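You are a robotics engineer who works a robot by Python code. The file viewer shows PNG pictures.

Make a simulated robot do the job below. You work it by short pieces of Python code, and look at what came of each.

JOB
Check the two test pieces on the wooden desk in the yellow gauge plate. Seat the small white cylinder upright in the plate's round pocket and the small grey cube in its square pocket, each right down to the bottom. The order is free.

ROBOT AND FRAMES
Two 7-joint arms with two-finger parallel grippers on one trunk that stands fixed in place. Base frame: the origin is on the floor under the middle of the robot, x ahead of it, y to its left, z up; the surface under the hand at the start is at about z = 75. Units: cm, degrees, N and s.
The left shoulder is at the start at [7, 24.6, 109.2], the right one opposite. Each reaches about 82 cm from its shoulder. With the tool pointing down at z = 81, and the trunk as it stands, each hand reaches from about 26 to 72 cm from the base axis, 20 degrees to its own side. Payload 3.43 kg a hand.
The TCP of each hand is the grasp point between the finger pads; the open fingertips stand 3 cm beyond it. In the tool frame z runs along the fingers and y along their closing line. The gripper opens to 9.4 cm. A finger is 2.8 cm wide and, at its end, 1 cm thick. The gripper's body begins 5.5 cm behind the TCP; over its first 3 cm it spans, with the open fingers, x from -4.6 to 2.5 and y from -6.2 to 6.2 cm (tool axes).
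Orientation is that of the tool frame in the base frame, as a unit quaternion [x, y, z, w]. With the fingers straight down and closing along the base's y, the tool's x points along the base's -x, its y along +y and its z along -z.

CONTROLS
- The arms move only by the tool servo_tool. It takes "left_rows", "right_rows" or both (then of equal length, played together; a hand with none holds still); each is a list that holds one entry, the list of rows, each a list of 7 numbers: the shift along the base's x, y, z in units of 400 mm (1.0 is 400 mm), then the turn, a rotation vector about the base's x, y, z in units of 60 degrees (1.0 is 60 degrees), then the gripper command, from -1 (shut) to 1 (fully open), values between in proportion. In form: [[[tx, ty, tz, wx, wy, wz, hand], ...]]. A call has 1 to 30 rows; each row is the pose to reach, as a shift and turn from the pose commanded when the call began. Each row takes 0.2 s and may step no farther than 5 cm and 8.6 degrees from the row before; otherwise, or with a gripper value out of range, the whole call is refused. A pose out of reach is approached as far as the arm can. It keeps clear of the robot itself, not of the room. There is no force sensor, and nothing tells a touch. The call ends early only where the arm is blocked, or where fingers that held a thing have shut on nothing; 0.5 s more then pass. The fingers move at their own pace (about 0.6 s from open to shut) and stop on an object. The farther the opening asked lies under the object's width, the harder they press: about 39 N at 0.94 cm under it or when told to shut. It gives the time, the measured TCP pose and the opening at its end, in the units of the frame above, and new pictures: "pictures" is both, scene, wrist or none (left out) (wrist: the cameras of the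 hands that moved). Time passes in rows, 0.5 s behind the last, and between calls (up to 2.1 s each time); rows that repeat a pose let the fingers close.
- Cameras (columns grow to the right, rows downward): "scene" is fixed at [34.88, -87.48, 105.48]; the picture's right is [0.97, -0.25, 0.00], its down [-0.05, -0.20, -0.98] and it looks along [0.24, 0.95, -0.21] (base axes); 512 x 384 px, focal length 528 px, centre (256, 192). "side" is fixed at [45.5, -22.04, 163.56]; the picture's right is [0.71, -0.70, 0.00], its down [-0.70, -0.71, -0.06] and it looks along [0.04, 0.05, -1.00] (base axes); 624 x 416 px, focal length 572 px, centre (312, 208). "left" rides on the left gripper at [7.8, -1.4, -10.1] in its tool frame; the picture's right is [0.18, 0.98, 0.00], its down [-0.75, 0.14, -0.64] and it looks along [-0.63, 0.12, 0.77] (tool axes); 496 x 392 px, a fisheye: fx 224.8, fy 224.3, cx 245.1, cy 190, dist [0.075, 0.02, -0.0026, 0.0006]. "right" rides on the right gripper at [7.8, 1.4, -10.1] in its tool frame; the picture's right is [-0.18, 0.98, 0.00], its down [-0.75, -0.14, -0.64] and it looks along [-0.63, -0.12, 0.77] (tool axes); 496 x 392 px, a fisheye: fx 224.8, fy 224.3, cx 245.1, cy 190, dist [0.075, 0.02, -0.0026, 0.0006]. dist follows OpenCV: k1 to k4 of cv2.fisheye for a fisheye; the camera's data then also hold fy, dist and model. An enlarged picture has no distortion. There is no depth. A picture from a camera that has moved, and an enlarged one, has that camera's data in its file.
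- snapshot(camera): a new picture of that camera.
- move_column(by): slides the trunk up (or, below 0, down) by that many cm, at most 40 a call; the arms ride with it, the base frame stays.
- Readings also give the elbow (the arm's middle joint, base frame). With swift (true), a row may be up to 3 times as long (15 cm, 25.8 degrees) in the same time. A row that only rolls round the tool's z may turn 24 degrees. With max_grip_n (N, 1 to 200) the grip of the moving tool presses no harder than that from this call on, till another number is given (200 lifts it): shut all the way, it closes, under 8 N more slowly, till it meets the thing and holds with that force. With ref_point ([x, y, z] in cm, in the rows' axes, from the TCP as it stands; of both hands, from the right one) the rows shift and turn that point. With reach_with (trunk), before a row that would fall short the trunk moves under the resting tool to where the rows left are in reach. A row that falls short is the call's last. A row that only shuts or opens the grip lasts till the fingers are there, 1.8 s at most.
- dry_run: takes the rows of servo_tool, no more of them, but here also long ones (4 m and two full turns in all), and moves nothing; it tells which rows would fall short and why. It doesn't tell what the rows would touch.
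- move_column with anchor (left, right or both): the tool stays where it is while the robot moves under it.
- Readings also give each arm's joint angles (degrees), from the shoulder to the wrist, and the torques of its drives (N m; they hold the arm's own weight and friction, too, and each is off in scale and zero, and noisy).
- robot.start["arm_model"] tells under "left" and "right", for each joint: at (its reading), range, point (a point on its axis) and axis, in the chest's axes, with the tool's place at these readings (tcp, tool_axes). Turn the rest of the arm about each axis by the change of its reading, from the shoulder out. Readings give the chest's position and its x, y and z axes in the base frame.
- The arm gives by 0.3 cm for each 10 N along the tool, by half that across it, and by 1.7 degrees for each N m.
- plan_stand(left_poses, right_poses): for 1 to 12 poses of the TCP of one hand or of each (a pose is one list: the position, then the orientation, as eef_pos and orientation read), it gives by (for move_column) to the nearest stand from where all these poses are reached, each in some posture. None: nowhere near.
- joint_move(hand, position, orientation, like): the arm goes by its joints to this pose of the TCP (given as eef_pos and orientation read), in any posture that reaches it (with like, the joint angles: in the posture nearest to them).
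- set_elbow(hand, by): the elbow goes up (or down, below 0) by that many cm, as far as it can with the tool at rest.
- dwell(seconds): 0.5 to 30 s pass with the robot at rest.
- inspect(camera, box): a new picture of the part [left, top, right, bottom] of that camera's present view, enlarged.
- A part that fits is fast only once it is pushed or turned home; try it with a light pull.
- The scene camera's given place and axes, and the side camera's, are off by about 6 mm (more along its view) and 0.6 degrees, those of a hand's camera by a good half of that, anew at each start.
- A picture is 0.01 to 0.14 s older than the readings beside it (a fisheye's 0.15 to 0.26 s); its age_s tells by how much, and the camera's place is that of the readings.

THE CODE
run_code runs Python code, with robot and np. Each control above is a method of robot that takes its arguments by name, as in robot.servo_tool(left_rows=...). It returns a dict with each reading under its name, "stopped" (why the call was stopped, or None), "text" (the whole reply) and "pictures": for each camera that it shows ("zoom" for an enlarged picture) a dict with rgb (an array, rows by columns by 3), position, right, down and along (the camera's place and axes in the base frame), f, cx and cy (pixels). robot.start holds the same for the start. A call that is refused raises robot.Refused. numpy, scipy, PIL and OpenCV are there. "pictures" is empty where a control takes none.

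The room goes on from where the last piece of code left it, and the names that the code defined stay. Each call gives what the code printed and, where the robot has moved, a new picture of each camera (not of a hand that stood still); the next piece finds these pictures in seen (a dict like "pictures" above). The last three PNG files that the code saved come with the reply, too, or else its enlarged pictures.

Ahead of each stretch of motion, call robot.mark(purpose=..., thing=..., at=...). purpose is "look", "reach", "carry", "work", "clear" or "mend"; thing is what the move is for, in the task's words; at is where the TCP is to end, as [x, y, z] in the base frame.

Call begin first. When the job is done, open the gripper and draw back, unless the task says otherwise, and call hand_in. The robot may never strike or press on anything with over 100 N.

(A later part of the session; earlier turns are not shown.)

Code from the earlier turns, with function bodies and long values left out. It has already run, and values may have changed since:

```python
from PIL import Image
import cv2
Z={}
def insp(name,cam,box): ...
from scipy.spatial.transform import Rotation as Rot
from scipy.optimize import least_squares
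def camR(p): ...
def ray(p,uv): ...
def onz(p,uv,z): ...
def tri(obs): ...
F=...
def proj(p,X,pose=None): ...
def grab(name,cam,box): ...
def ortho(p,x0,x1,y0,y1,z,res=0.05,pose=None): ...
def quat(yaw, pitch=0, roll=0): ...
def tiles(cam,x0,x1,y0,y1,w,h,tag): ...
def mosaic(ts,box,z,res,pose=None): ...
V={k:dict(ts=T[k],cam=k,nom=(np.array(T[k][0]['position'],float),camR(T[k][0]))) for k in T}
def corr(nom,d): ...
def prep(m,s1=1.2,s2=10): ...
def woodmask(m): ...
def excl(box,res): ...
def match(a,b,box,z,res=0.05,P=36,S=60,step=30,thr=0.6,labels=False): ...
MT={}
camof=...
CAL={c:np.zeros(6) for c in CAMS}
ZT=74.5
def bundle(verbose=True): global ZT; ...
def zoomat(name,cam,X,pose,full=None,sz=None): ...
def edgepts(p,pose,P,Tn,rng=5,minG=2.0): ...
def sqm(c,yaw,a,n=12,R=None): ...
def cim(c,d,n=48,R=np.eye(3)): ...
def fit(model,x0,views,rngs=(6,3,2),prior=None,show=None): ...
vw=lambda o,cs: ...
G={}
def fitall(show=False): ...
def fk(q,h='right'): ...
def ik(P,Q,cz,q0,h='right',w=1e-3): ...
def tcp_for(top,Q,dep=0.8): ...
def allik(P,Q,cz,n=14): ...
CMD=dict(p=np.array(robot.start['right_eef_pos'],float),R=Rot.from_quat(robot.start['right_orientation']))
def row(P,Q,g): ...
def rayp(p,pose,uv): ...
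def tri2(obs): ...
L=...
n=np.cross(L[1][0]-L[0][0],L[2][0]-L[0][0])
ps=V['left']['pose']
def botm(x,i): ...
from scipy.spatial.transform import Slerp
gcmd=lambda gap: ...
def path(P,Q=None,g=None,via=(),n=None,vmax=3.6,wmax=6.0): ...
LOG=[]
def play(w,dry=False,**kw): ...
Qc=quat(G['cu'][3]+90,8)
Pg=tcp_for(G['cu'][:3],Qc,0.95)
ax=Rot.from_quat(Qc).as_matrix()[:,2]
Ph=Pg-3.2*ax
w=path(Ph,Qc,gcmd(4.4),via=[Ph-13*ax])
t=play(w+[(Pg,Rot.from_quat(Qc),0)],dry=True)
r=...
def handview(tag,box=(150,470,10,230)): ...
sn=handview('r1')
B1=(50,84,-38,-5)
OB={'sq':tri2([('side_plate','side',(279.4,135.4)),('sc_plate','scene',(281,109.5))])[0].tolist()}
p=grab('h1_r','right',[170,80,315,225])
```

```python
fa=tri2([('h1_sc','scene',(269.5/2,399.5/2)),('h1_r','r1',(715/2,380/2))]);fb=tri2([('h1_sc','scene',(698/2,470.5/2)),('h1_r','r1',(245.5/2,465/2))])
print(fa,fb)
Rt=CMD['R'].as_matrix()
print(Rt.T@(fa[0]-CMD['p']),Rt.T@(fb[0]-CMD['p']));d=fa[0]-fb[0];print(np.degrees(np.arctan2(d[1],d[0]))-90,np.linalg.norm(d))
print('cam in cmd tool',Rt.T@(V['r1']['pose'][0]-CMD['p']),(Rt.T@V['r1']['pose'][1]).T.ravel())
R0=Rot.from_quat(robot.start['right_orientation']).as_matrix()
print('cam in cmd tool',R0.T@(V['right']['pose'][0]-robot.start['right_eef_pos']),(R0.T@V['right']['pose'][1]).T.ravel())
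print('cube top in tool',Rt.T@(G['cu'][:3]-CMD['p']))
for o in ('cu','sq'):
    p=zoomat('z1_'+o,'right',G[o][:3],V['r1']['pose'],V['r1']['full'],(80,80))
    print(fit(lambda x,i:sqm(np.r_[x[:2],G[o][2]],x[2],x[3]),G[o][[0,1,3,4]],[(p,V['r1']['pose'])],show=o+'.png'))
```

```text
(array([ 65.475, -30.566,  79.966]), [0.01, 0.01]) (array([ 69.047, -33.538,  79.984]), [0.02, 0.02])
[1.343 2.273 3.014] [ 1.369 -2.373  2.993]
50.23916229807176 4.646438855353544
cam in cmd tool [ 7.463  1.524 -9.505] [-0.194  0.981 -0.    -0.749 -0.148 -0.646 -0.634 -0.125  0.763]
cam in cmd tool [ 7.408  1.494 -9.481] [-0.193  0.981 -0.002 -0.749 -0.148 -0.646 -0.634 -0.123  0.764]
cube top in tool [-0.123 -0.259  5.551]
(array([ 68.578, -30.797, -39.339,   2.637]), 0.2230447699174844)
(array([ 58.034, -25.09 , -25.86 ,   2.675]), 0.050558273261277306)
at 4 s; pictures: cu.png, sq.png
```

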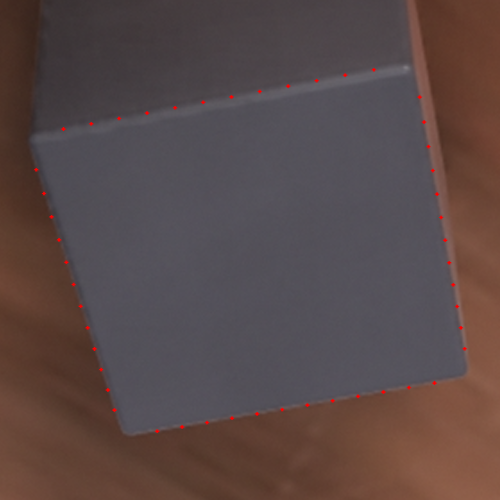

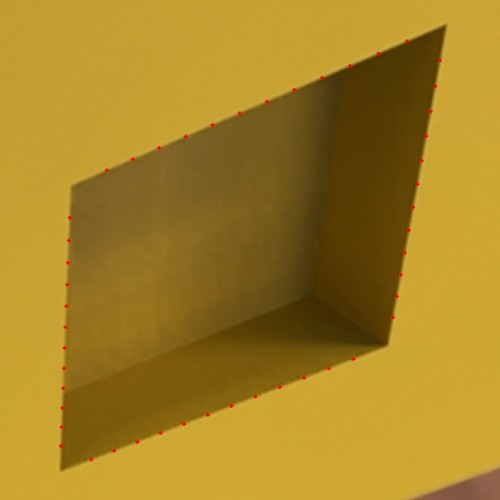

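```python
Qc=quat(50.8,8);Rc=Rot.from_quat(Qc).as_matrix()
Pg=tcp_for([68.578,-30.79,77.657],Qc,1.0)+0.05*Rc[:,1]
w=path(Pg,Qc,n=5)
w+=[w[-1],(w[-1][0],w[-1][1],-1.0)]
robot.mark(purpose='reach',thing='small grey cube',at=[float(v) for v in Pg])
r=play(w,max_grip_n=22)
p=grab('h2_r','right',[175,80,305,210]);Image.fromarray(p['rgb']).resize((992,992),Image.BICUBIC).save('b.png')
```

```text
time: 6.3
left_eef_pos: [54.25, 0.09, 102.67]
left_orientation: [0.0, 1.0, 0.0, 0.0]
left_finger_gap: 9.41
left_joint angles: [139.5, -8.3, 33.7, 70.0, 8.4, -85.6, 61.3]
left_joint torques: [21.79, 6.86, 2.44, -5.0, 0.01, 0.14, 0.04]
left_elbow: [27.5, 19.04, 129.45]
right_eef_pos: [68.3, -30.97, 79.44]
right_orientation: [-0.428, 0.901, 0.03, 0.062]
right_finger_gap: 2.54
right_joint angles: [88.6, 25.2, 62.3, 35.9, 96.4, 79.4, 111.9]
right_joint torques: [19.47, 0.44, 5.84, -3.04, -0.08, -0.13, -0.04]
right_elbow: [34.41, -34.63, 107.19]
right joints allow a turn about the tool's z of: [60.0, -280.0]
trunk travel left (down, up): [-67.2, 16.8]
chest position: [-0.01, 0.05, 109.21]
chest axes: [[1.0, 0.0, -0.0002], [0.0, 1.0, 0.0001], [0.0002, -0.0001, 1.0]]
cmd [ 68.275 -31.082  79.628] err [ 0.025  0.112 -0.188] [-0.042  0.107  0.022]
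at 6 s; pictures: scene, right, side, b.png
```

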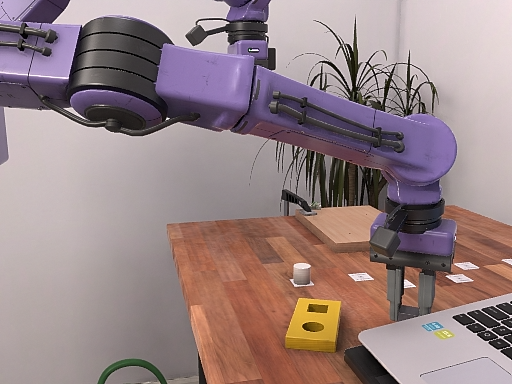

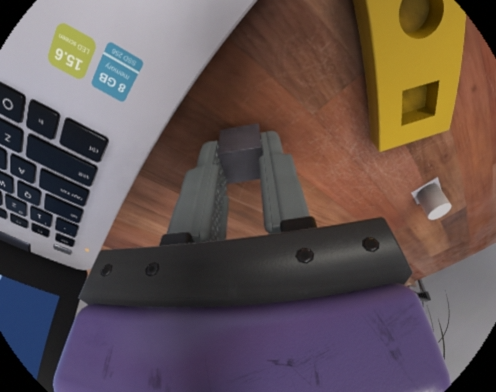

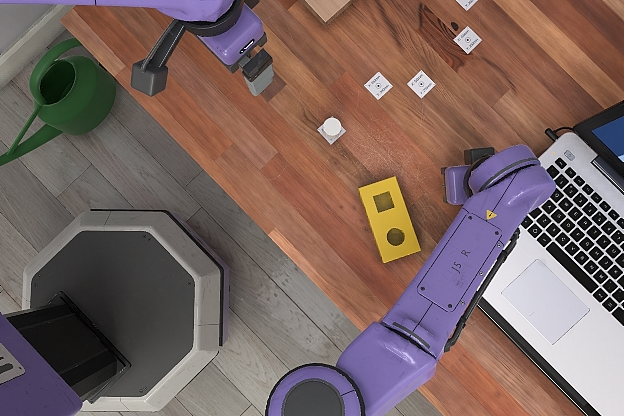

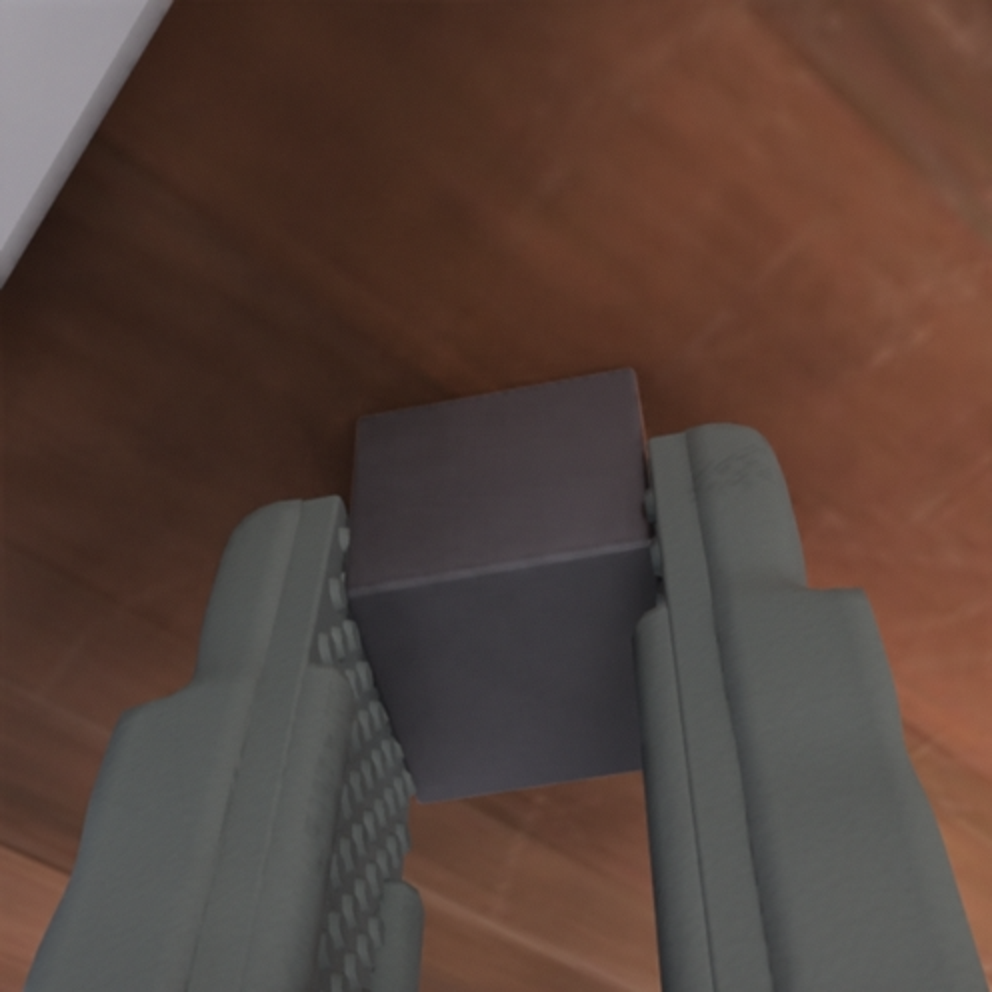

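```python
CT=(Rt.T@(V['r1']['pose'][0]-LOG[0][0]['p']),Rt.T@V['r1']['pose'][1])  # camera in tool
def toolpose(tag):
    o,R=V[tag]['pose'];Rw=R@CT[1].T;return o-Rw@CT[0],Rw
def locate(tag,box,refs=('side','left','right','r1')):
    Rw=CMD['R'].as_matrix();V[tag]['pose']=(CMD['p']+Rw@CT[0],Rw@CT[1])
    for S in (12,4):
        ms={a:match(a,tag,box,ZT,S=S,step=22,P=30) for a in refs};ms={a:m for a,m in ms.items() if m}
        base=V[tag]['pose']
        def f(x):
            ps=corr(base,x);out=[]
            for a,(ra,rb,W,_) in ms.items():
                XY=[]
                for (o,R),rr in((V[a]['pose'],ra),(ps,rb)):
                    d=rr@R.T;XY.append((o+d*((ZT-o[2])/d[:,2])[:,None])[:,:2])
                out.append(np.einsum('nij,nj->ni',W,XY[0]-XY[1]).ravel())
            return np.concatenate(out)
        s=least_squares(f,np.zeros(6),loss='soft_l1');V[tag]['pose']=corr(base,s.x)
    tp,Rw=toolpose(tag)
    print(tag,'n',{a:len(m[0]) for a,m in ms.items()},'res',np.median(abs(s.fun)).round(2),'tool',tp,'-cmd',tp-CMD['p'],np.degrees((Rot.from_matrix(Rw)*CMD['R'].inv()).as_rotvec()))
handview('r2');locate('r2',B1)
def seg(c,R,a,b,n=12,lo=0.1,hi=0.9):
    a=np.array(a,float);b=np.array(b,float);s=np.linspace(lo,hi,n)[:,None]
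    return c+(a+s*(b-a))@R.T,np.repeat(((b-a)/np.linalg.norm(b-a)@R.T)[None],n,0)
def cat(L): return np.vstack([l[0] for l in L]),np.vstack([l[1] for l in L])
def Rof(x): return (Rot.from_euler('z',x[0],degrees=True)*Rot.from_rotvec(np.radians([x[1],x[2],0]))).as_matrix()
# cube frame: origin bottom centre, x forward (away from the hand camera), y left
def cubem(c,R,a,bv=0.012):
    h=a/2;k=h-bv
    return cat([seg(c,R,[-h,-h,bv],[-h,h,bv]),seg(c,R,[k,-h,a-bv],[k,h,a-bv],hi=0.8),seg(c,R,[-k,-h,a-bv],[-k,h,a-bv]),
                seg(c,R,[-k,-h,0],[-k,-h,a],lo=.08,hi=.6),seg(c,R,[-k,h,0],[-k,h,a],lo=.08,hi=.6)])
p=Z['h2_r'];ps=V['r2']['pose']
x,e=fit(lambda x,i:cubem(np.r_[x[:2],ZT],Rof([x[2],0,0]),x[3]),[68.578,-30.79,50.6,2.63],[(p,ps)],show='a.png');print(x,e)
xcu2=x
x,e=fit(lambda x,i:cubem(x[:3],Rof(x[3:]),2.635),[68.578,-30.79,ZT,50.6,0,0],[(p,ps)]);print(x,e)
p=zoomat('z2_sq','right',G['sq'][:3],ps,V['r2']['full'],(80,80))
print(fit(lambda x,i:sqm(np.r_[x[:2],G['sq'][2]],x[2],x[3]),G['sq'][[0,1,3,4]],[(p,ps)]))
```

```text
r2 n {'side': 90, 'left': 65, 'right': 41, 'r1': 75} res 0.16 tool [ 68.215 -31.122  79.651] -cmd [-0.06  -0.04   0.023] [0.074 0.034 0.229]
[ 68.637 -30.731  49.555   2.655] 0.8326497154237087
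[ 68.61  -30.78   75.071  49.446  -1.431   0.859] 0.5414956016806306
(array([ 58.033, -25.083, -25.888,   2.677]), 0.036266749642447714)
at 6 s; pictures: a.png
```

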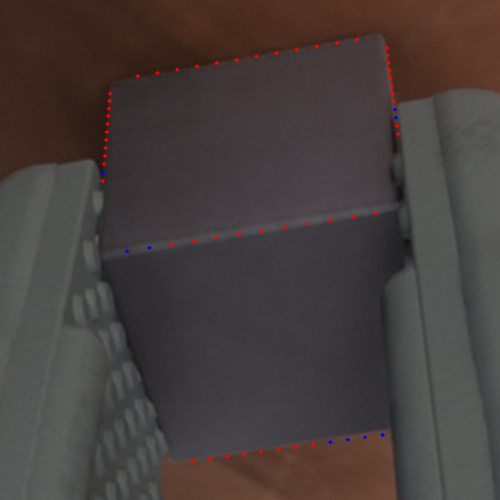

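```python
zoomat('h2_sc','scene',G['cu'][:3],V['scene']['pose'])
def rseg(c,R,a,b,n1,n2,o,rb=0.05,**kw):
    # silhouette of a rounded edge a-b between faces n1,n2 seen from o
    a=np.array(a,float);b=np.array(b,float);n1=np.array(n1,float);n2=np.array(n2,float)
    v=R.T@(o-c)-(a+b)/2;m=np.cross(b-a,v);m/=np.linalg.norm(m)
    if m@(n1+n2)<0:m=-m
    off=-rb*(n1+n2)+rb*m
    return seg(c,R,a+off,b+off,**kw)
def cube_hand(c,R,a,o):
    h=a/2
    return cat([rseg(c,R,[-h,-h,0],[-h,h,0],[-1,0,0],[0,0,-1],o),rseg(c,R,[h,-h,a],[h,h,a],[1,0,0],[0,0,1],o,hi=.8),
        rseg(c,R,[-h,-h,0],[-h,-h,a],[-1,0,0],[0,-1,0],o,lo=.06,hi=.5),rseg(c,R,[-h,h,0],[h,h,0],[0,1,0],[0,0,-1],o,lo=.05,hi=.28,n=8)])
def cube_sc_top(c,R,a,o):
    h=a/2
    return cat([rseg(c,R,[h,-h,a],[h,h,a],[1,0,0],[0,0,1],o,lo=.3,hi=.85),seg(c,R,[-h+.015,-h,a-.015],[-h+.015,h,a-.015])])
vs=[(Z['h2_r'],V['r2']['pose']),(Z['h2_sc'],V['scene']['pose'])]
x,e=fit(lambda x,i:(cube_hand,cube_sc_top)[i](np.r_[x[:2],ZT],Rof([x[2],0,0]),x[3],vs[i][1][0]),[68.578,-30.79,50.6,2.63],vs,rngs=(3,2),show='a.png');print(x,e)
x,e=fit(lambda x,i:cube_hand(np.r_[x[:2],ZT],Rof([x[2],0,0]),x[3],vs[i][1][0]),[68.578,-30.79,50.6,2.63],vs[:1],rngs=(3,2));print(x,e);xcu2=x
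```

```text
[ 68.61  -30.745  50.671   2.643] 0.7784865281438287
[ 68.611 -30.739  50.724   2.653] 0.346706539841627
at 6 s; pictures: a.png
```

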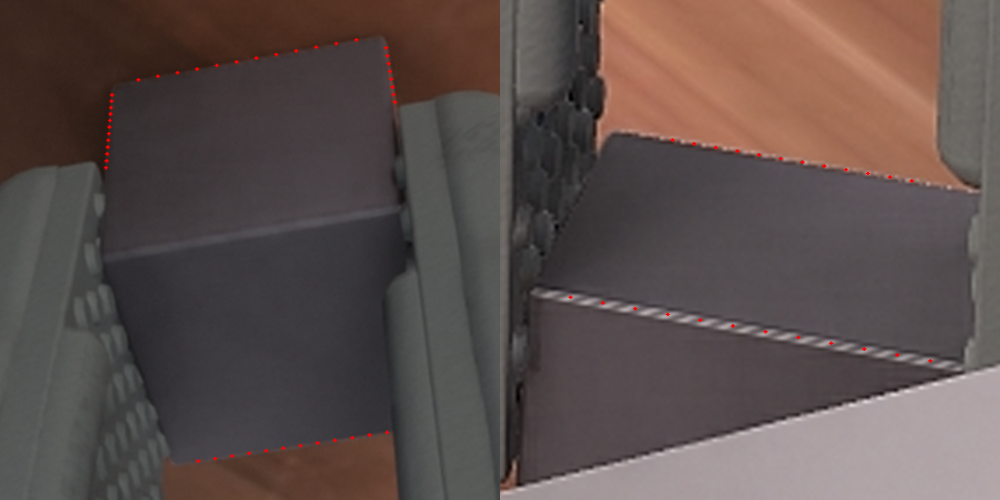

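```python
tp,Rw=toolpose('r2')
HOLD=(Rw.T@(np.r_[68.61,-30.742,ZT]-tp),Rw.T@Rof([50.7,0,0]))
SQ=np.array([58.033,-25.083,G['sq'][2]]);SQY=64.12
def tool_for(c,R):
    Rw=R@HOLD[1].T;return c-Rw@HOLD[0],Rot.from_matrix(Rw)
P1,R1=tool_for(SQ+[0,0,0.35],Rof([SQY,0,0]))
w=path(P1,R1,via=[CMD['p']+[0,0,6],P1+[0,0,4]],n=14)
t=play(w,dry=True);print(t)
robot.mark(purpose='carry',thing='small grey cube',at=[float(v) for v in P1-[0,0,1.54]])
r=play(w)
handview('r3',(60,440,10,220));B2=(44,72,-38,-10);locate('r3',B2)
p=grab('h3_r','right',[195,100,285,190]);Image.fromarray(p['rgb']).resize((992,992),Image.BICUBIC).save('b.png')
p=zoomat('h3_sc','scene',SQ+[0,0,1.3],V['scene']['pose']);Image.fromarray(p['rgb']).resize((1024,768),Image.BICUBIC).save('a.png')
```

```text
every row is in reach
time: 9.5
left_eef_pos: [54.25, 0.08, 102.67]
left_orientation: [0.0, 1.0, 0.0, 0.0]
left_finger_gap: 9.41
left_joint angles: [139.5, -8.3, 33.7, 70.0, 8.4, -85.6, 61.3]
left_joint torques: [21.69, 6.71, 2.45, -4.91, 0.04, 0.11, 0.04]
left_elbow: [27.5, 19.04, 129.45]
right_eef_pos: [57.76, -25.52, 81.5]
right_orientation: [-0.531, 0.845, 0.038, 0.057]
right_finger_gap: 2.54
right_joint angles: [102.1, 44.6, 58.0, 83.6, 86.6, 72.1, 128.0]
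right_joint torques: [16.12, -1.7, 9.43, -2.31, -0.13, -0.19, -0.05]
right_elbow: [29.09, -43.12, 112.35]
right joints allow a turn about the tool's z of: [40.0, -300.0]
trunk travel left (down, up): [-67.2, 16.8]
chest position: [-0.01, 0.04, 109.21]
chest axes: [[1.0, 0.0, -0.0002], [0.0, 1.0, 0.0002], [0.0002, -0.0002, 1.0]]
cmd [ 57.737 -25.545  81.601] err [ 0.023  0.025 -0.101] [-0.107  0.204 -0.143]
r3 n {'side': 146, 'left': 134, 'right': 136, 'r1': 90} res 0.3 tool [ 57.698 -25.662  81.806] -cmd [-0.039 -0.117  0.205] [-0.07   0.207 -0.187]
at 9 s; pictures: scene, right, side, b.png, a.png
```

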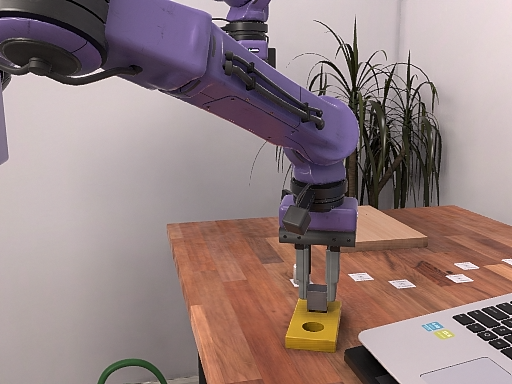

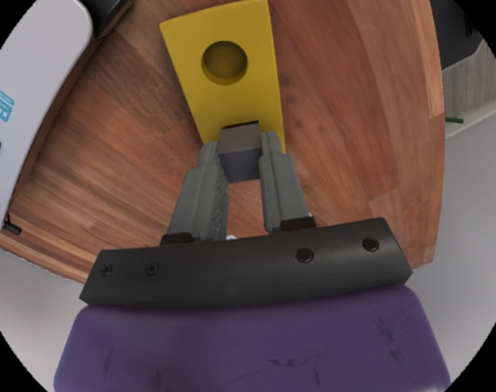

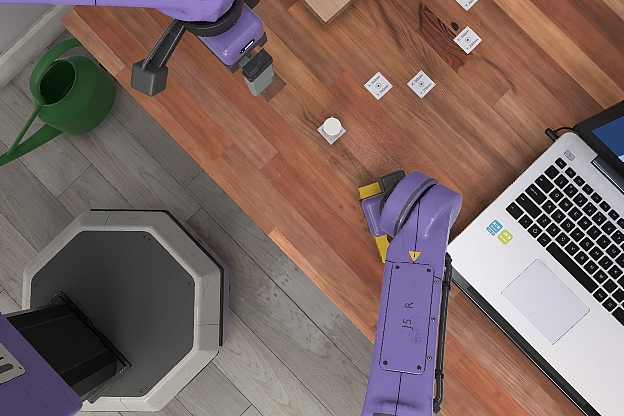

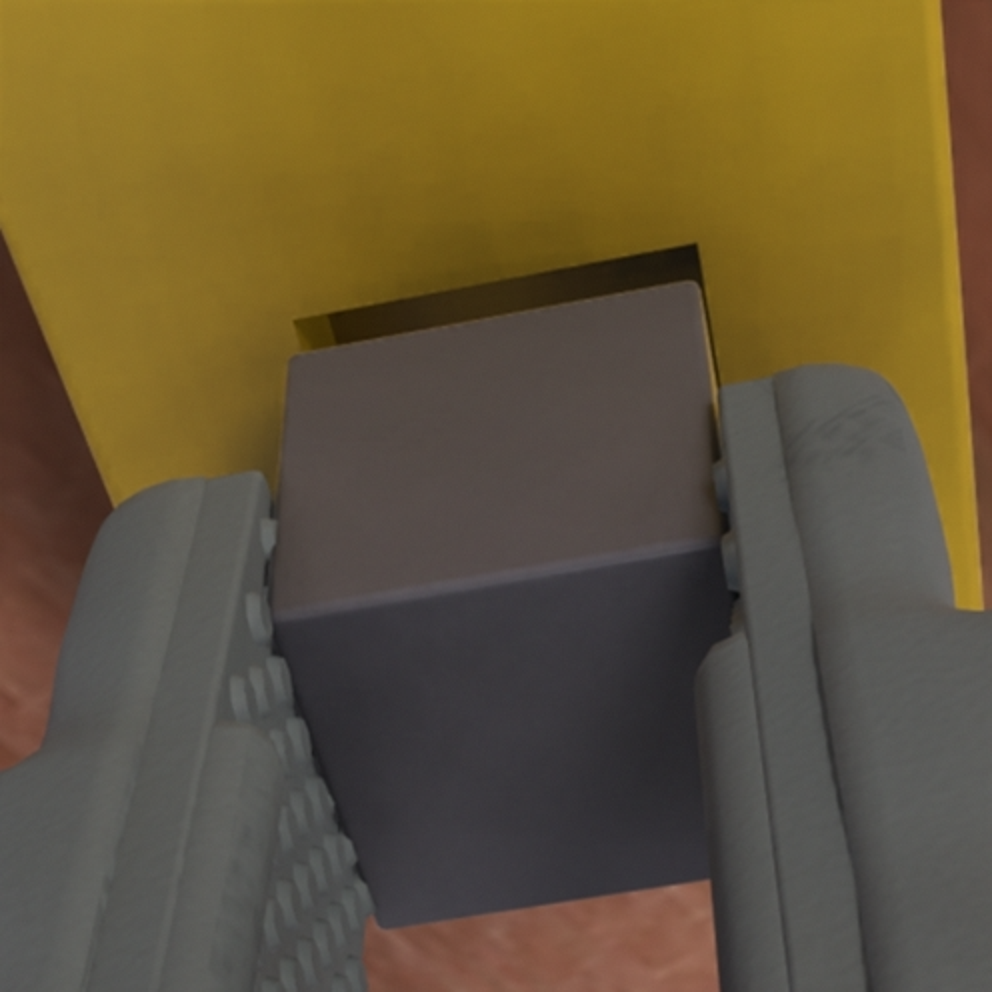

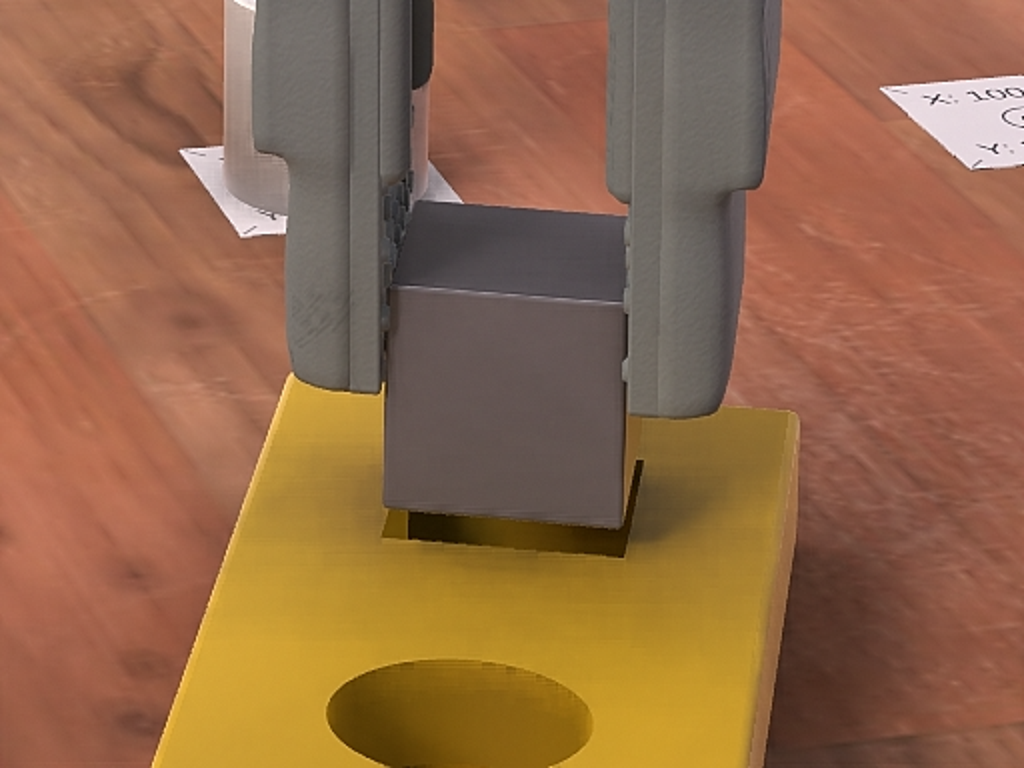

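```python
old=V['r3']['pose']
handview('r3',(60,440,10,220));locate('r3',B2);ps=V['r3']['pose'];print(ps[0]-old[0])
p=zoomat('z3_rd','right',G['rd'][:3],ps,V['r3']['full'],(80,80))
print('rd',G['rd'],fit(lambda x,i:cim(np.r_[x[:2],G['rd'][2]],x[2]),G['rd'][[0,1,3]],[(p,ps)],rngs=(12,4,2)))
grab('h3_r','right',[195,100,285,190]);zoomat('h3_sc','scene',SQ+[0,0,1.3],V['scene']['pose'])
vs=[(Z['h3_r'],ps),(Z['h3_sc'],V['scene']['pose'])]
def pock(c,R,a,i):
    h=a/2
    return cat([seg(c,R,[-h,-h,0],[-h,h,0],n=20,lo=.15,hi=.85),seg(c,R,[-h,h,0],[h,h,0],n=6,lo=.03,hi=(.25,.2)[i]),seg(c,R,[-h,-h,0],[h,-h,0],n=6,lo=(.02,.1)[i],hi=(.06,.85)[i])])
print('pocket',SQ,fit(lambda x,i:pock(x[:3],Rof([x[3],0,0]),2.677,i),np.r_[SQ,SQY],vs,rngs=(8,3,2),show='b.png'))
def cube_sc(c,R,a,o):
    h=a/2
    return cat([rseg(c,R,[h,-h,a],[h,h,a],[1,0,0],[0,0,1],o,lo=.2,hi=.85),rseg(c,R,[-h,-h,0],[-h,h,0],[-1,0,0],[0,0,-1],o,hi=.85),
       rseg(c,R,[-h,h,0],[-h,h,a],[-1,0,0],[0,1,0],o,lo=.06,hi=.45),rseg(c,R,[-h,-h,0],[h,-h,0],[0,-1,0],[0,0,-1],o,lo=.1,hi=.65)])
tp,Rw=toolpose('r3');c0=tp+Rw@HOLD[0];print('by hold',c0,Rot.from_matrix(Rw@HOLD[1]).as_euler('ZXY',degrees=True))
x,e=fit(lambda x,i:(cube_hand,cube_sc)[i](x[:3],Rof(x[3:6]),x[6],vs[i][1][0]),np.r_[SQ+[0,0,.35],SQY,0,0,2.645],vs,rngs=(6,3,2),show='a.png');print(x,e,Rof([SQY,0,0]).T@(x[:3]-SQ))
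```

```text
r3 n {'side': 146, 'left': 134, 'right': 136, 'r1': 90} res 0.31 tool [ 57.697 -25.659  81.807] -cmd [-0.04  -0.115  0.206] [-0.079  0.207 -0.192]
[-0.002  0.004  0.002]
rd [ 55.593 -30.107  76.63    2.754] (array([ 55.596, -30.111,   2.759]), 0.05863703681013308)
pocket [ 58.033 -25.083  76.634] (array([ 58.031, -25.088,  76.641,  64.106]), 0.39243911875051185)
by hold [ 57.978 -25.205  77.188] [63.928  0.151  0.162]
[ 58.084 -25.059  76.873  63.716  -0.3     3.012   2.702] 0.3509718686319034 [ 0.043 -0.036  0.239]
at 9 s; pictures: b.png, a.png
```

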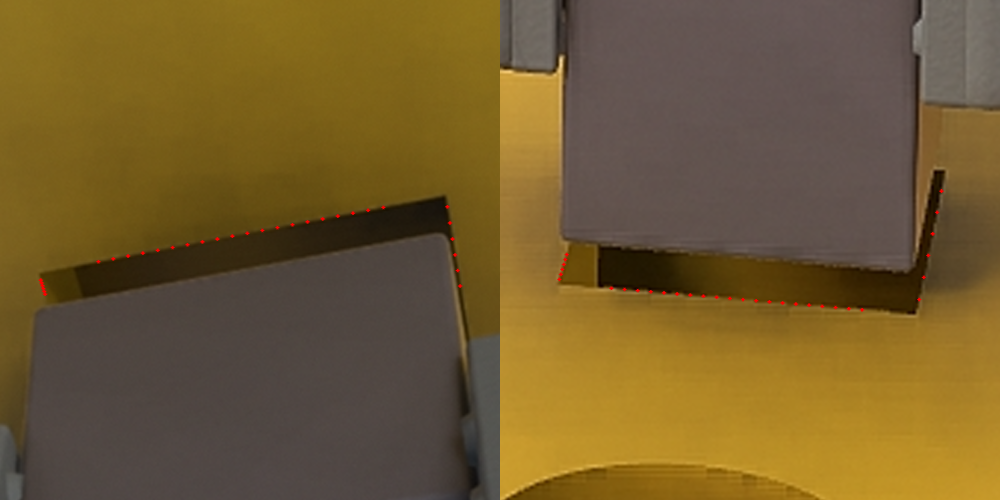

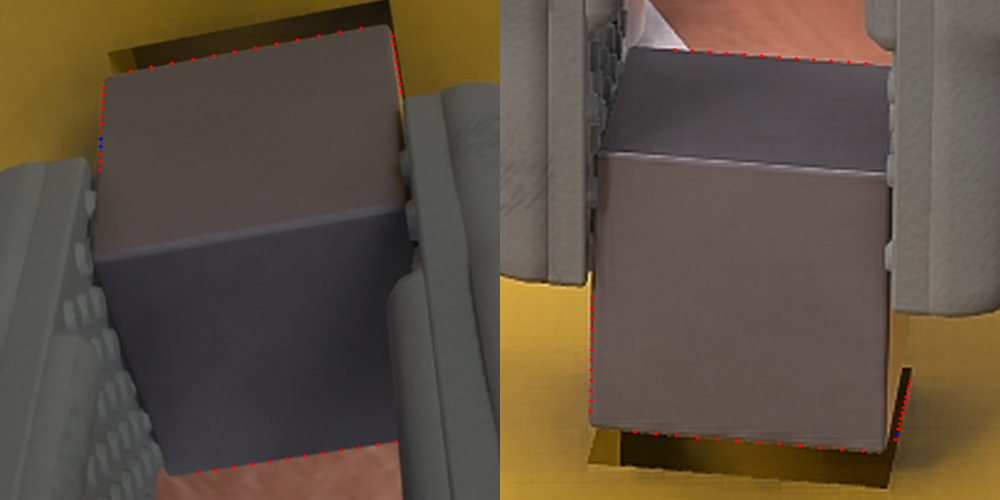

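```python
p2=Z['h2_r'];p3=grab('h3b_r','right',[175,80,305,210]);p4=Z['h3_r']
for p in (p2,p3,p4): print(p['f'],p['cx'],p['cy'],p['position'],p['age_s'])
k=p4['f']/p3['f']
Mw=np.array([[k,0,p4['cx']-.5-k*(p3['cx']-.5)],[0,k,p4['cy']-.5-k*(p3['cy']-.5)]])
w3=cv2.warpAffine(p3['rgb'],Mw,(496,496),flags=cv2.INTER_CUBIC);w2=cv2.warpAffine(p2['rgb'],Mw,(496,496),flags=cv2.INTER_CUBIC)
def edg(m):
    m=cv2.GaussianBlur(m.astype(np.float32),(0,0),0.8);return np.clip(np.sqrt((cv2.Sobel(m,-1,1,0)**2+cv2.Sobel(m,-1,0,1)**2).sum(2))*4,0,255).astype(np.uint8)
Image.fromarray(np.hstack([np.dstack([edg(w2),edg(w3),edg(w3)]),np.dstack([edg(p4['rgb']),edg(w3),edg(w3)])])).resize((1984,992),Image.BICUBIC).save('a.png')
fa=tri2([('h3_sc','scene',(380/2,393/2)),('h3_r','r3',(721/2,387/2))]);fb=tri2([('h3_sc','scene',(629/2,415/2)),('h3_r','r3',(263/2,471/2))])
print(fa,fb);Rw=CMD['R'].as_matrix();print(Rw.T@(fa[0]-CMD['p']),Rw.T@(fb[0]-CMD['p']))
for k in ('r1','r2','r3'): print(k,V[k]['pose'][0],corr(V[k]['nom'],CAL['right'])[0])
for c,rd in LOG: print(fk(rd['right_joint angles'])[0]+rd['chest position']-c['p'])
```

```text
786.4 268.0 422.9 [ 61.42 -37.14  88.3 ] 0.221
786.4 268.0 422.9 [ 52.56 -33.16  90.31] 0.218
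1169.4 276.4 495.8 [ 52.56 -33.16  90.31] 0.218
(array([ 56.19 , -25.752,  78.364]), [0.0, 0.0]) (array([ 58.666, -26.969,  78.364]), [0.03, 0.03])
[1.299 1.303 3.087] [ 1.328 -1.457  3.08 ]
r1 [ 61.101 -37.071  91.512] [ 61.092 -37.074  91.481]
r2 [ 61.556 -36.949  88.022] [ 61.519 -36.872  87.902]
r3 [ 52.578 -32.844  90.206] [ 52.593 -32.877  89.911]
[ 0.003  0.204 -0.007]
[-0.011  0.176 -0.048]
[0.029 0.004 0.017]
at 9 s; pictures: a.png
```

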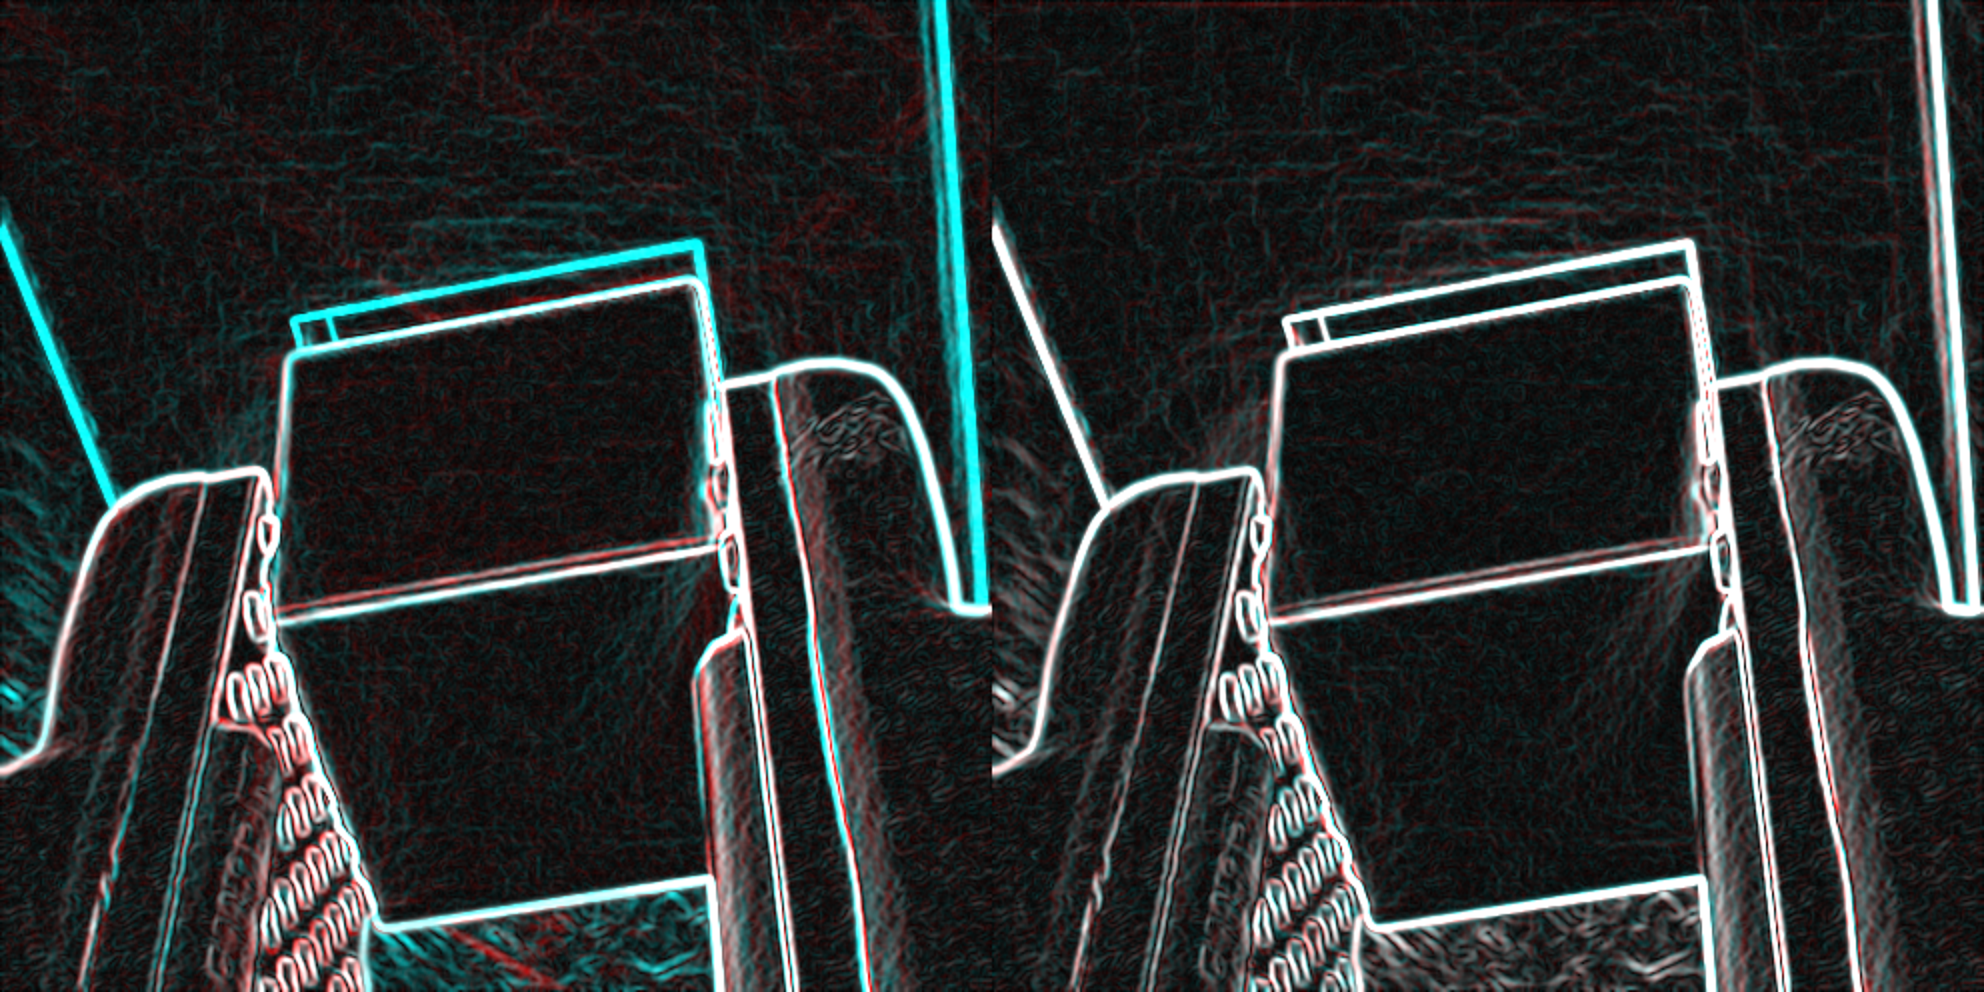

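```python
rd=robot.dwell(seconds=0.5);print(rd['time'],np.array(rd['right_eef_pos'])-CMD['p'])
def meas_cube(tag,h0):
    global vs
    handview(tag,(60,440,10,220));locate(tag,B2);ps=V[tag]['pose']
    grab(tag+'_r','right',[195,100,285,190]);zoomat(tag+'_sc','scene',SQ+[0,0,1.3],V['scene']['pose'])
    vs=[(Z[tag+'_r'],ps),(Z[tag+'_sc'],V['scene']['pose'])]
    p=zoomat(tag+'_rd','right',G['rd'][:3],ps,V[tag]['full'],(80,80))
    print('rd',G['rd'],fit(lambda x,i:cim(np.r_[x[:2],G['rd'][2]],x[2]),G['rd'][[0,1,3]],[(p,ps)],rngs=(12,4,2)))
    tp,Rw=toolpose(tag);c0=tp+Rw@HOLD[0];print('by hold',c0,Rof([SQY,0,0]).T@(c0-SQ),Rot.from_matrix(Rw@HOLD[1]).as_euler('ZXY',degrees=True))
    if h0>0:
        x,e=fit(lambda x,i:(cube_hand,cube_sc)[i](x[:3],Rof(x[3:6]),x[6],vs[i][1][0]),np.r_[c0,SQY,0,0,2.645],vs,rngs=(5,3,2),show='a.png');print(x,e,Rof([SQY,0,0]).T@(x[:3]-SQ))
    return c0,Rw@HOLD[1]
c0,Rc0=meas_cube('r4',0.35)
```

```text
10.0 [ 0.033  0.035 -0.071]
r4 n {'side': 145, 'left': 133, 'right': 135, 'r1': 90} res 0.32 tool [ 57.701 -25.65   81.601] -cmd [-0.036 -0.105 -0.   ] [-0.082  0.163 -0.042]
rd [ 55.593 -30.107  76.63    2.754] (array([ 55.595, -30.114,   2.757]), 0.06980114059142799)
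by hold [ 57.984 -25.195  76.982] [-0.122 -0.005  0.348] [64.078  0.111  0.145]
[ 57.964 -25.229  77.039  64.237   0.264   0.173   2.636] 0.4436241214135689 [-0.161 -0.002  0.406]
at 10 s; pictures: scene, side, a.png
```

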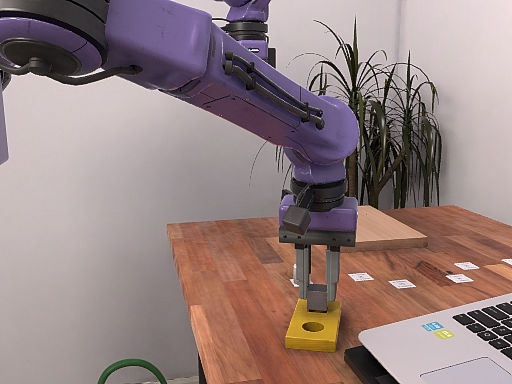

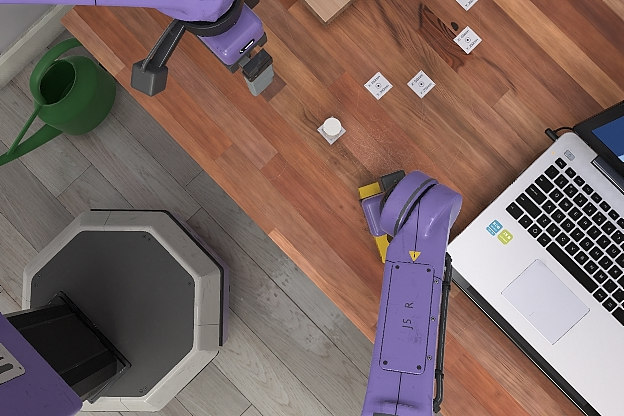

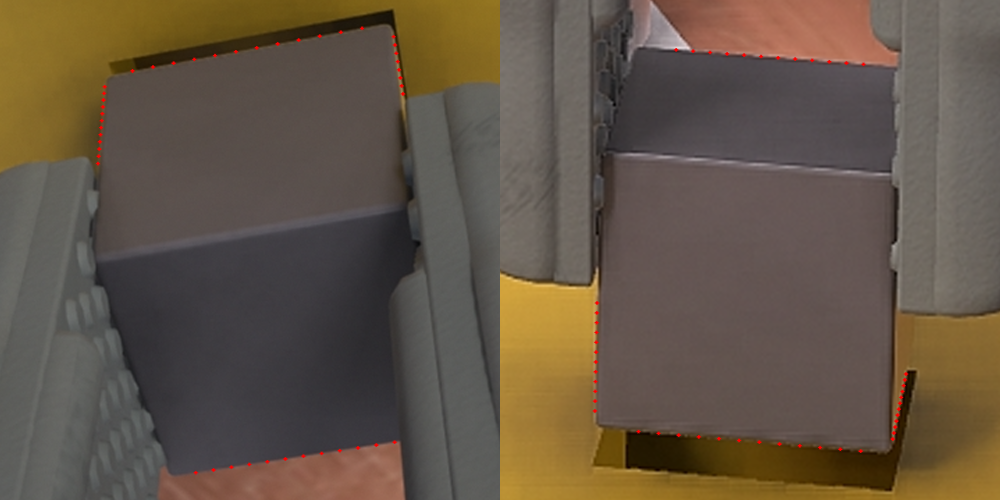

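```python
v2=[(Z['h2_r'],V['r2']['pose']),(Z['h2_sc'],V['scene']['pose'])]
print('r2 free z',fit(lambda x,i:(cube_hand,cube_sc_top)[i](x[:3],Rof([x[3],0,0]),x[4],v2[i][1][0]),[68.578,-30.79,ZT,50.6,2.64],v2,rngs=(3,2)))
v1=[(Z['z1_cu'],V['r1']['pose']),(Z['z0_cu_scene'],V['scene']['pose'])]
print('r1 free z',fit(lambda x,i:(cube_hand,cube_sc_top)[i](x[:3],Rof([x[3],0,0]),x[4],v1[i][1][0]),[68.578,-30.79,ZT,50.6,2.64],v1,rngs=(3,2)))
for n in ('z0_cu_scene','h2_sc'):
    print(n,fit(lambda x,i:[a[:12] for a in cube_sc_top(np.r_[68.578,-30.79,x[0]],Rof([50.65,0,0]),2.64,V['scene']['pose'][0])],[ZT],[(Z[n],V['scene']['pose'])],rngs=(4,2)))
for rb in (0.0,0.03,0.05,0.08):
    rseg.__defaults__=(rb,)
    x,e=fit(lambda x,i:(cube_hand,cube_sc)[i](x[:3],Rof(x[3:6]),x[6],vs[i][1][0]),np.r_[c0,SQY,0,0,2.645],vs,rngs=(4,2));print(rb,x,e,Rof([SQY,0,0]).T@(x[:3]-SQ))
rseg.__defaults__=(0.05,)
x,e=fit(lambda x,i:pock(x[:3],Rof([x[3],0,0]),2.677,i),np.r_[SQ,SQY],vs,rngs=(3,2));print('pocket',x,Rof([SQY,0,0]).T@(x[:3]-SQ))
a,b=edg(Z['z0_cu_scene']['rgb']),edg(Z['h2_sc']['rgb']);print([(Z[n]['cx'],Z[n]['cy']) for n in ('z0_cu_scene','h2_sc')])
```

```text
r2 free z (array([ 68.654, -30.703,  74.957,  50.558,   2.671]), 0.41707900007119936)
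r1 free z (array([ 68.605, -30.77 ,  74.992,  50.548,   2.649]), 0.6029194018186632)
z0_cu_scene (array([75.043]), 0.1001307810655675)
h2_sc (array([75.055]), 0.10496236164718951)
0.0 [ 57.963 -25.226  77.053  64.125   0.314  -0.042   2.611] 0.628506129179449 [-0.159  0.001  0.419]
0.03 [ 57.963 -25.226  77.044  64.21    0.295   0.07    2.626] 0.5120178651756517 [-0.159  0.     0.411]
0.05 [ 57.964 -25.229  77.039  64.237   0.265   0.174   2.636] 0.4434407632775455 [-0.161 -0.002  0.406]
0.08 [ 57.964 -25.23   77.032  64.313   0.255   0.295   2.65 ] 0.39128101649099634 [-0.163 -0.002  0.398]
pocket [ 58.032 -25.087  76.64   64.096] [-0.004 -0.001  0.007]
[(-671.0, -522.0), (-671.0, -522.0)]
at 10 s; pictures: none, as the robot has not moved
```

```python
osc=V['scene']['pose'][0]
def zres(n,c,R,a,which):
    h=a/2
    def m(x,i):
        cc=c+[0,0,x[0]]
        return {'far':lambda:rseg(cc,R,[h,-h,a],[h,h,a],[1,0,0],[0,0,1],osc,lo=.3,hi=.85),'bot':lambda:rseg(cc,R,[-h,-h,0],[-h,h,0],[-1,0,0],[0,0,-1],osc,hi=.85)}[which]()
    return fit(m,[0],[(Z[n],V['scene']['pose'])],rngs=(4,2))
print('r2 far',zres('h2_sc',np.r_[68.61,-30.742,ZT],Rof([50.7,0,0]),2.645,'far'))
print('r4 far',zres('r4_sc',c0,Rc0,2.645,'far'),'bot',zres('r4_sc',c0,Rc0,2.645,'bot'))
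print('r3 far',zres('h3_sc',c0,Rc0,2.645,'far'),'bot',zres('h3_sc',c0,Rc0,2.645,'bot'))
def hres(n,tag,c,R,a):
    ps=V[tag]['pose'];P,Tn=cube_hand(c,R,a,ps[0]);e,nn,ok=edgepts(Z[n],ps,P,Tn,3)
    d=((e-proj(Z[n],P,ps))*nn).sum(1)/Z[n]['f']*15
    return np.array([np.median(d[s]) for s in (slice(0,12),slice(12,24),slice(24,36),slice(36,44))])
grab('r4b_r','right',[175,80,305,210])
print(hres('h2_r','r2',np.r_[68.61,-30.742,ZT],Rof([50.7,0,0]),2.645),hres('r4b_r','r4',c0,Rc0,2.645),hres('r4_r','r4',c0,Rc0,2.645))
Image.fromarray(Z['r4_sc']['rgb'][190:300,175:335]).resize((1280,880),Image.NEAREST).save('a.png')
```

```text
r2 far (array([-0.009]), 0.11244723410193537)
r4 far (array([0.032]), 0.0943635969617406) bot (array([0.048]), 0.514334965570552)
r3 far (array([0.006]), 0.11114921064058848) bot (array([0.02]), 0.5844037538728863)
[ 0.002  0.01   0.008 -0.011] [-0.    -0.001  0.01  -0.004] [ 0.002  0.002  0.011 -0.003]
at 10 s; pictures: a.png
```

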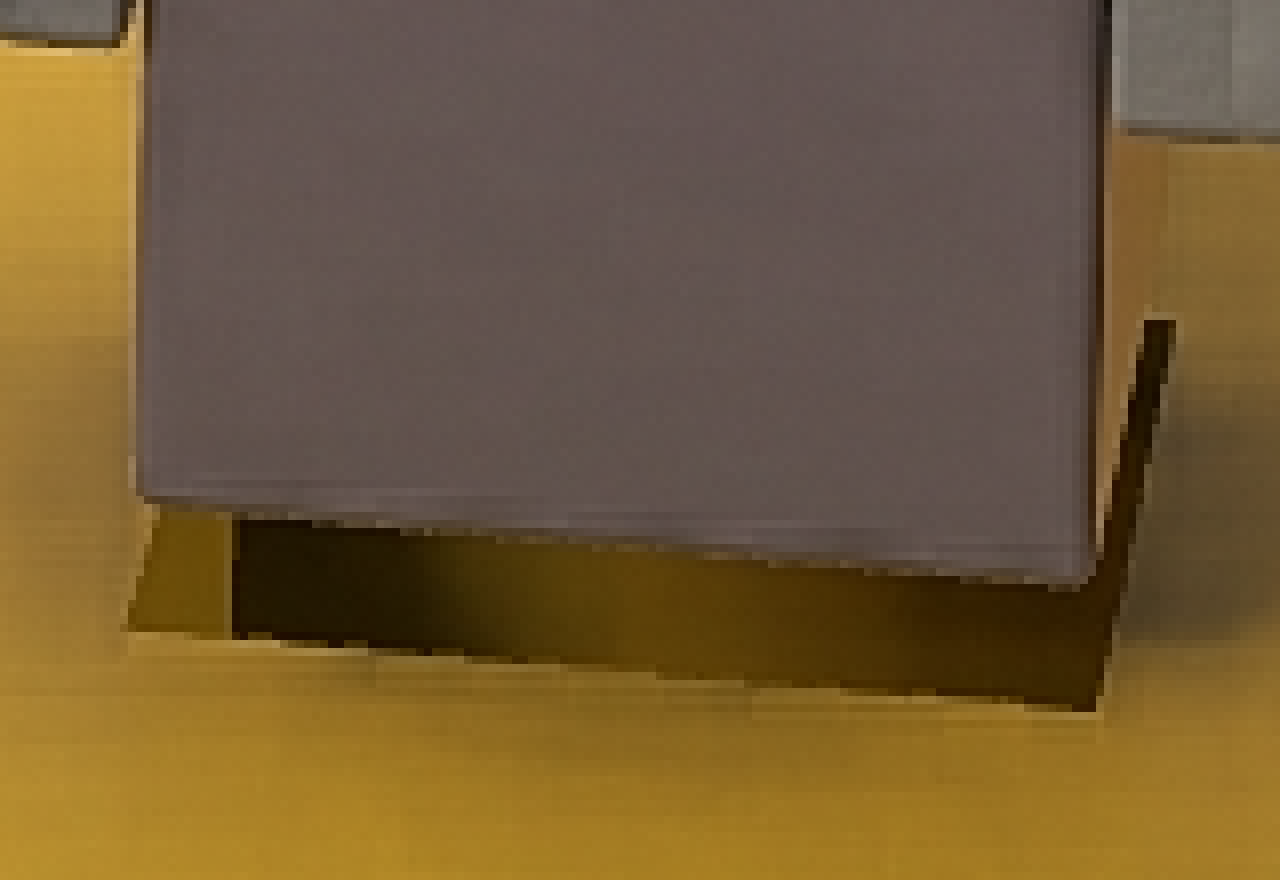

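```python
RS=Rof([SQY,0,0])
r=play(path(CMD['p']+RS@[0.148,0.003,-0.30],n=3))
robot.dwell(seconds=0.5)
c0,Rc0=meas_cube('r5',0.1)
print('far',zres('r5_sc',c0,Rc0,2.645,'far'),'bot',zres('r5_sc',c0,Rc0,2.645,'bot'))
Image.fromarray(Z['r5_sc']['rgb'][190:300,175:335]).resize((1280,880),Image.BICUBIC).save('b.png')
Image.fromarray(Z['r5_r']['rgb'][100:260,120:380]).resize((1300,800),Image.BICUBIC).save('c.png')
```

```text
time: 10.7
left_eef_pos: [54.26, 0.09, 102.67]
left_orientation: [0.0, 1.0, 0.0, 0.0]
left_finger_gap: 9.41
left_joint angles: [139.5, -8.3, 33.7, 70.0, 8.4, -85.6, 61.3]
left_joint torques: [21.48, 6.9, 2.44, -4.94, 0.04, 0.11, 0.05]
left_elbow: [27.5, 19.04, 129.45]
right_eef_pos: [57.79, -25.29, 81.26]
right_orientation: [-0.53, 0.845, 0.038, 0.057]
right_finger_gap: 2.54
right_joint angles: [101.7, 44.2, 58.0, 83.3, 86.7, 71.8, 128.2]
right_joint torques: [15.78, -1.52, 9.86, -2.48, -0.12, -0.24, -0.01]
right_elbow: [29.19, -43.11, 112.24]
right joints allow a turn about the tool's z of: [40.0, -300.0]
trunk travel left (down, up): [-67.2, 16.8]
chest position: [-0.0, 0.05, 109.21]
chest axes: [[1.0, 0.0, -0.0002], [0.0, 1.0, 0.0002], [0.0002, -0.0002, 1.0]]
cmd [ 57.799 -25.41   81.301] err [-0.009  0.12  -0.041] [-0.101  0.209 -0.24 ]
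r5 n {'side': 145, 'left': 134, 'right': 135, 'r1': 90} res 0.3 tool [ 57.786 -25.48   81.345] -cmd [-0.013 -0.07   0.044] [-0.069  0.14  -0.036]
rd [ 55.593 -30.107  76.63    2.754] (array([ 55.596, -30.112,   2.759]), 0.06260524351462933)
by hold [ 58.07  -25.025  76.727] [ 0.069 -0.008  0.093] [64.084  0.096  0.123]
[ 58.051 -25.048  76.766  64.446   0.426   0.268   2.639] 0.27577005453290493 [ 0.039 -0.001  0.133]
far (array([0.019]), 0.11106118580229143) bot (array([0.033]), 0.24555715262079456)
at 11 s; pictures: scene, side, a.png, b.png, c.png
```

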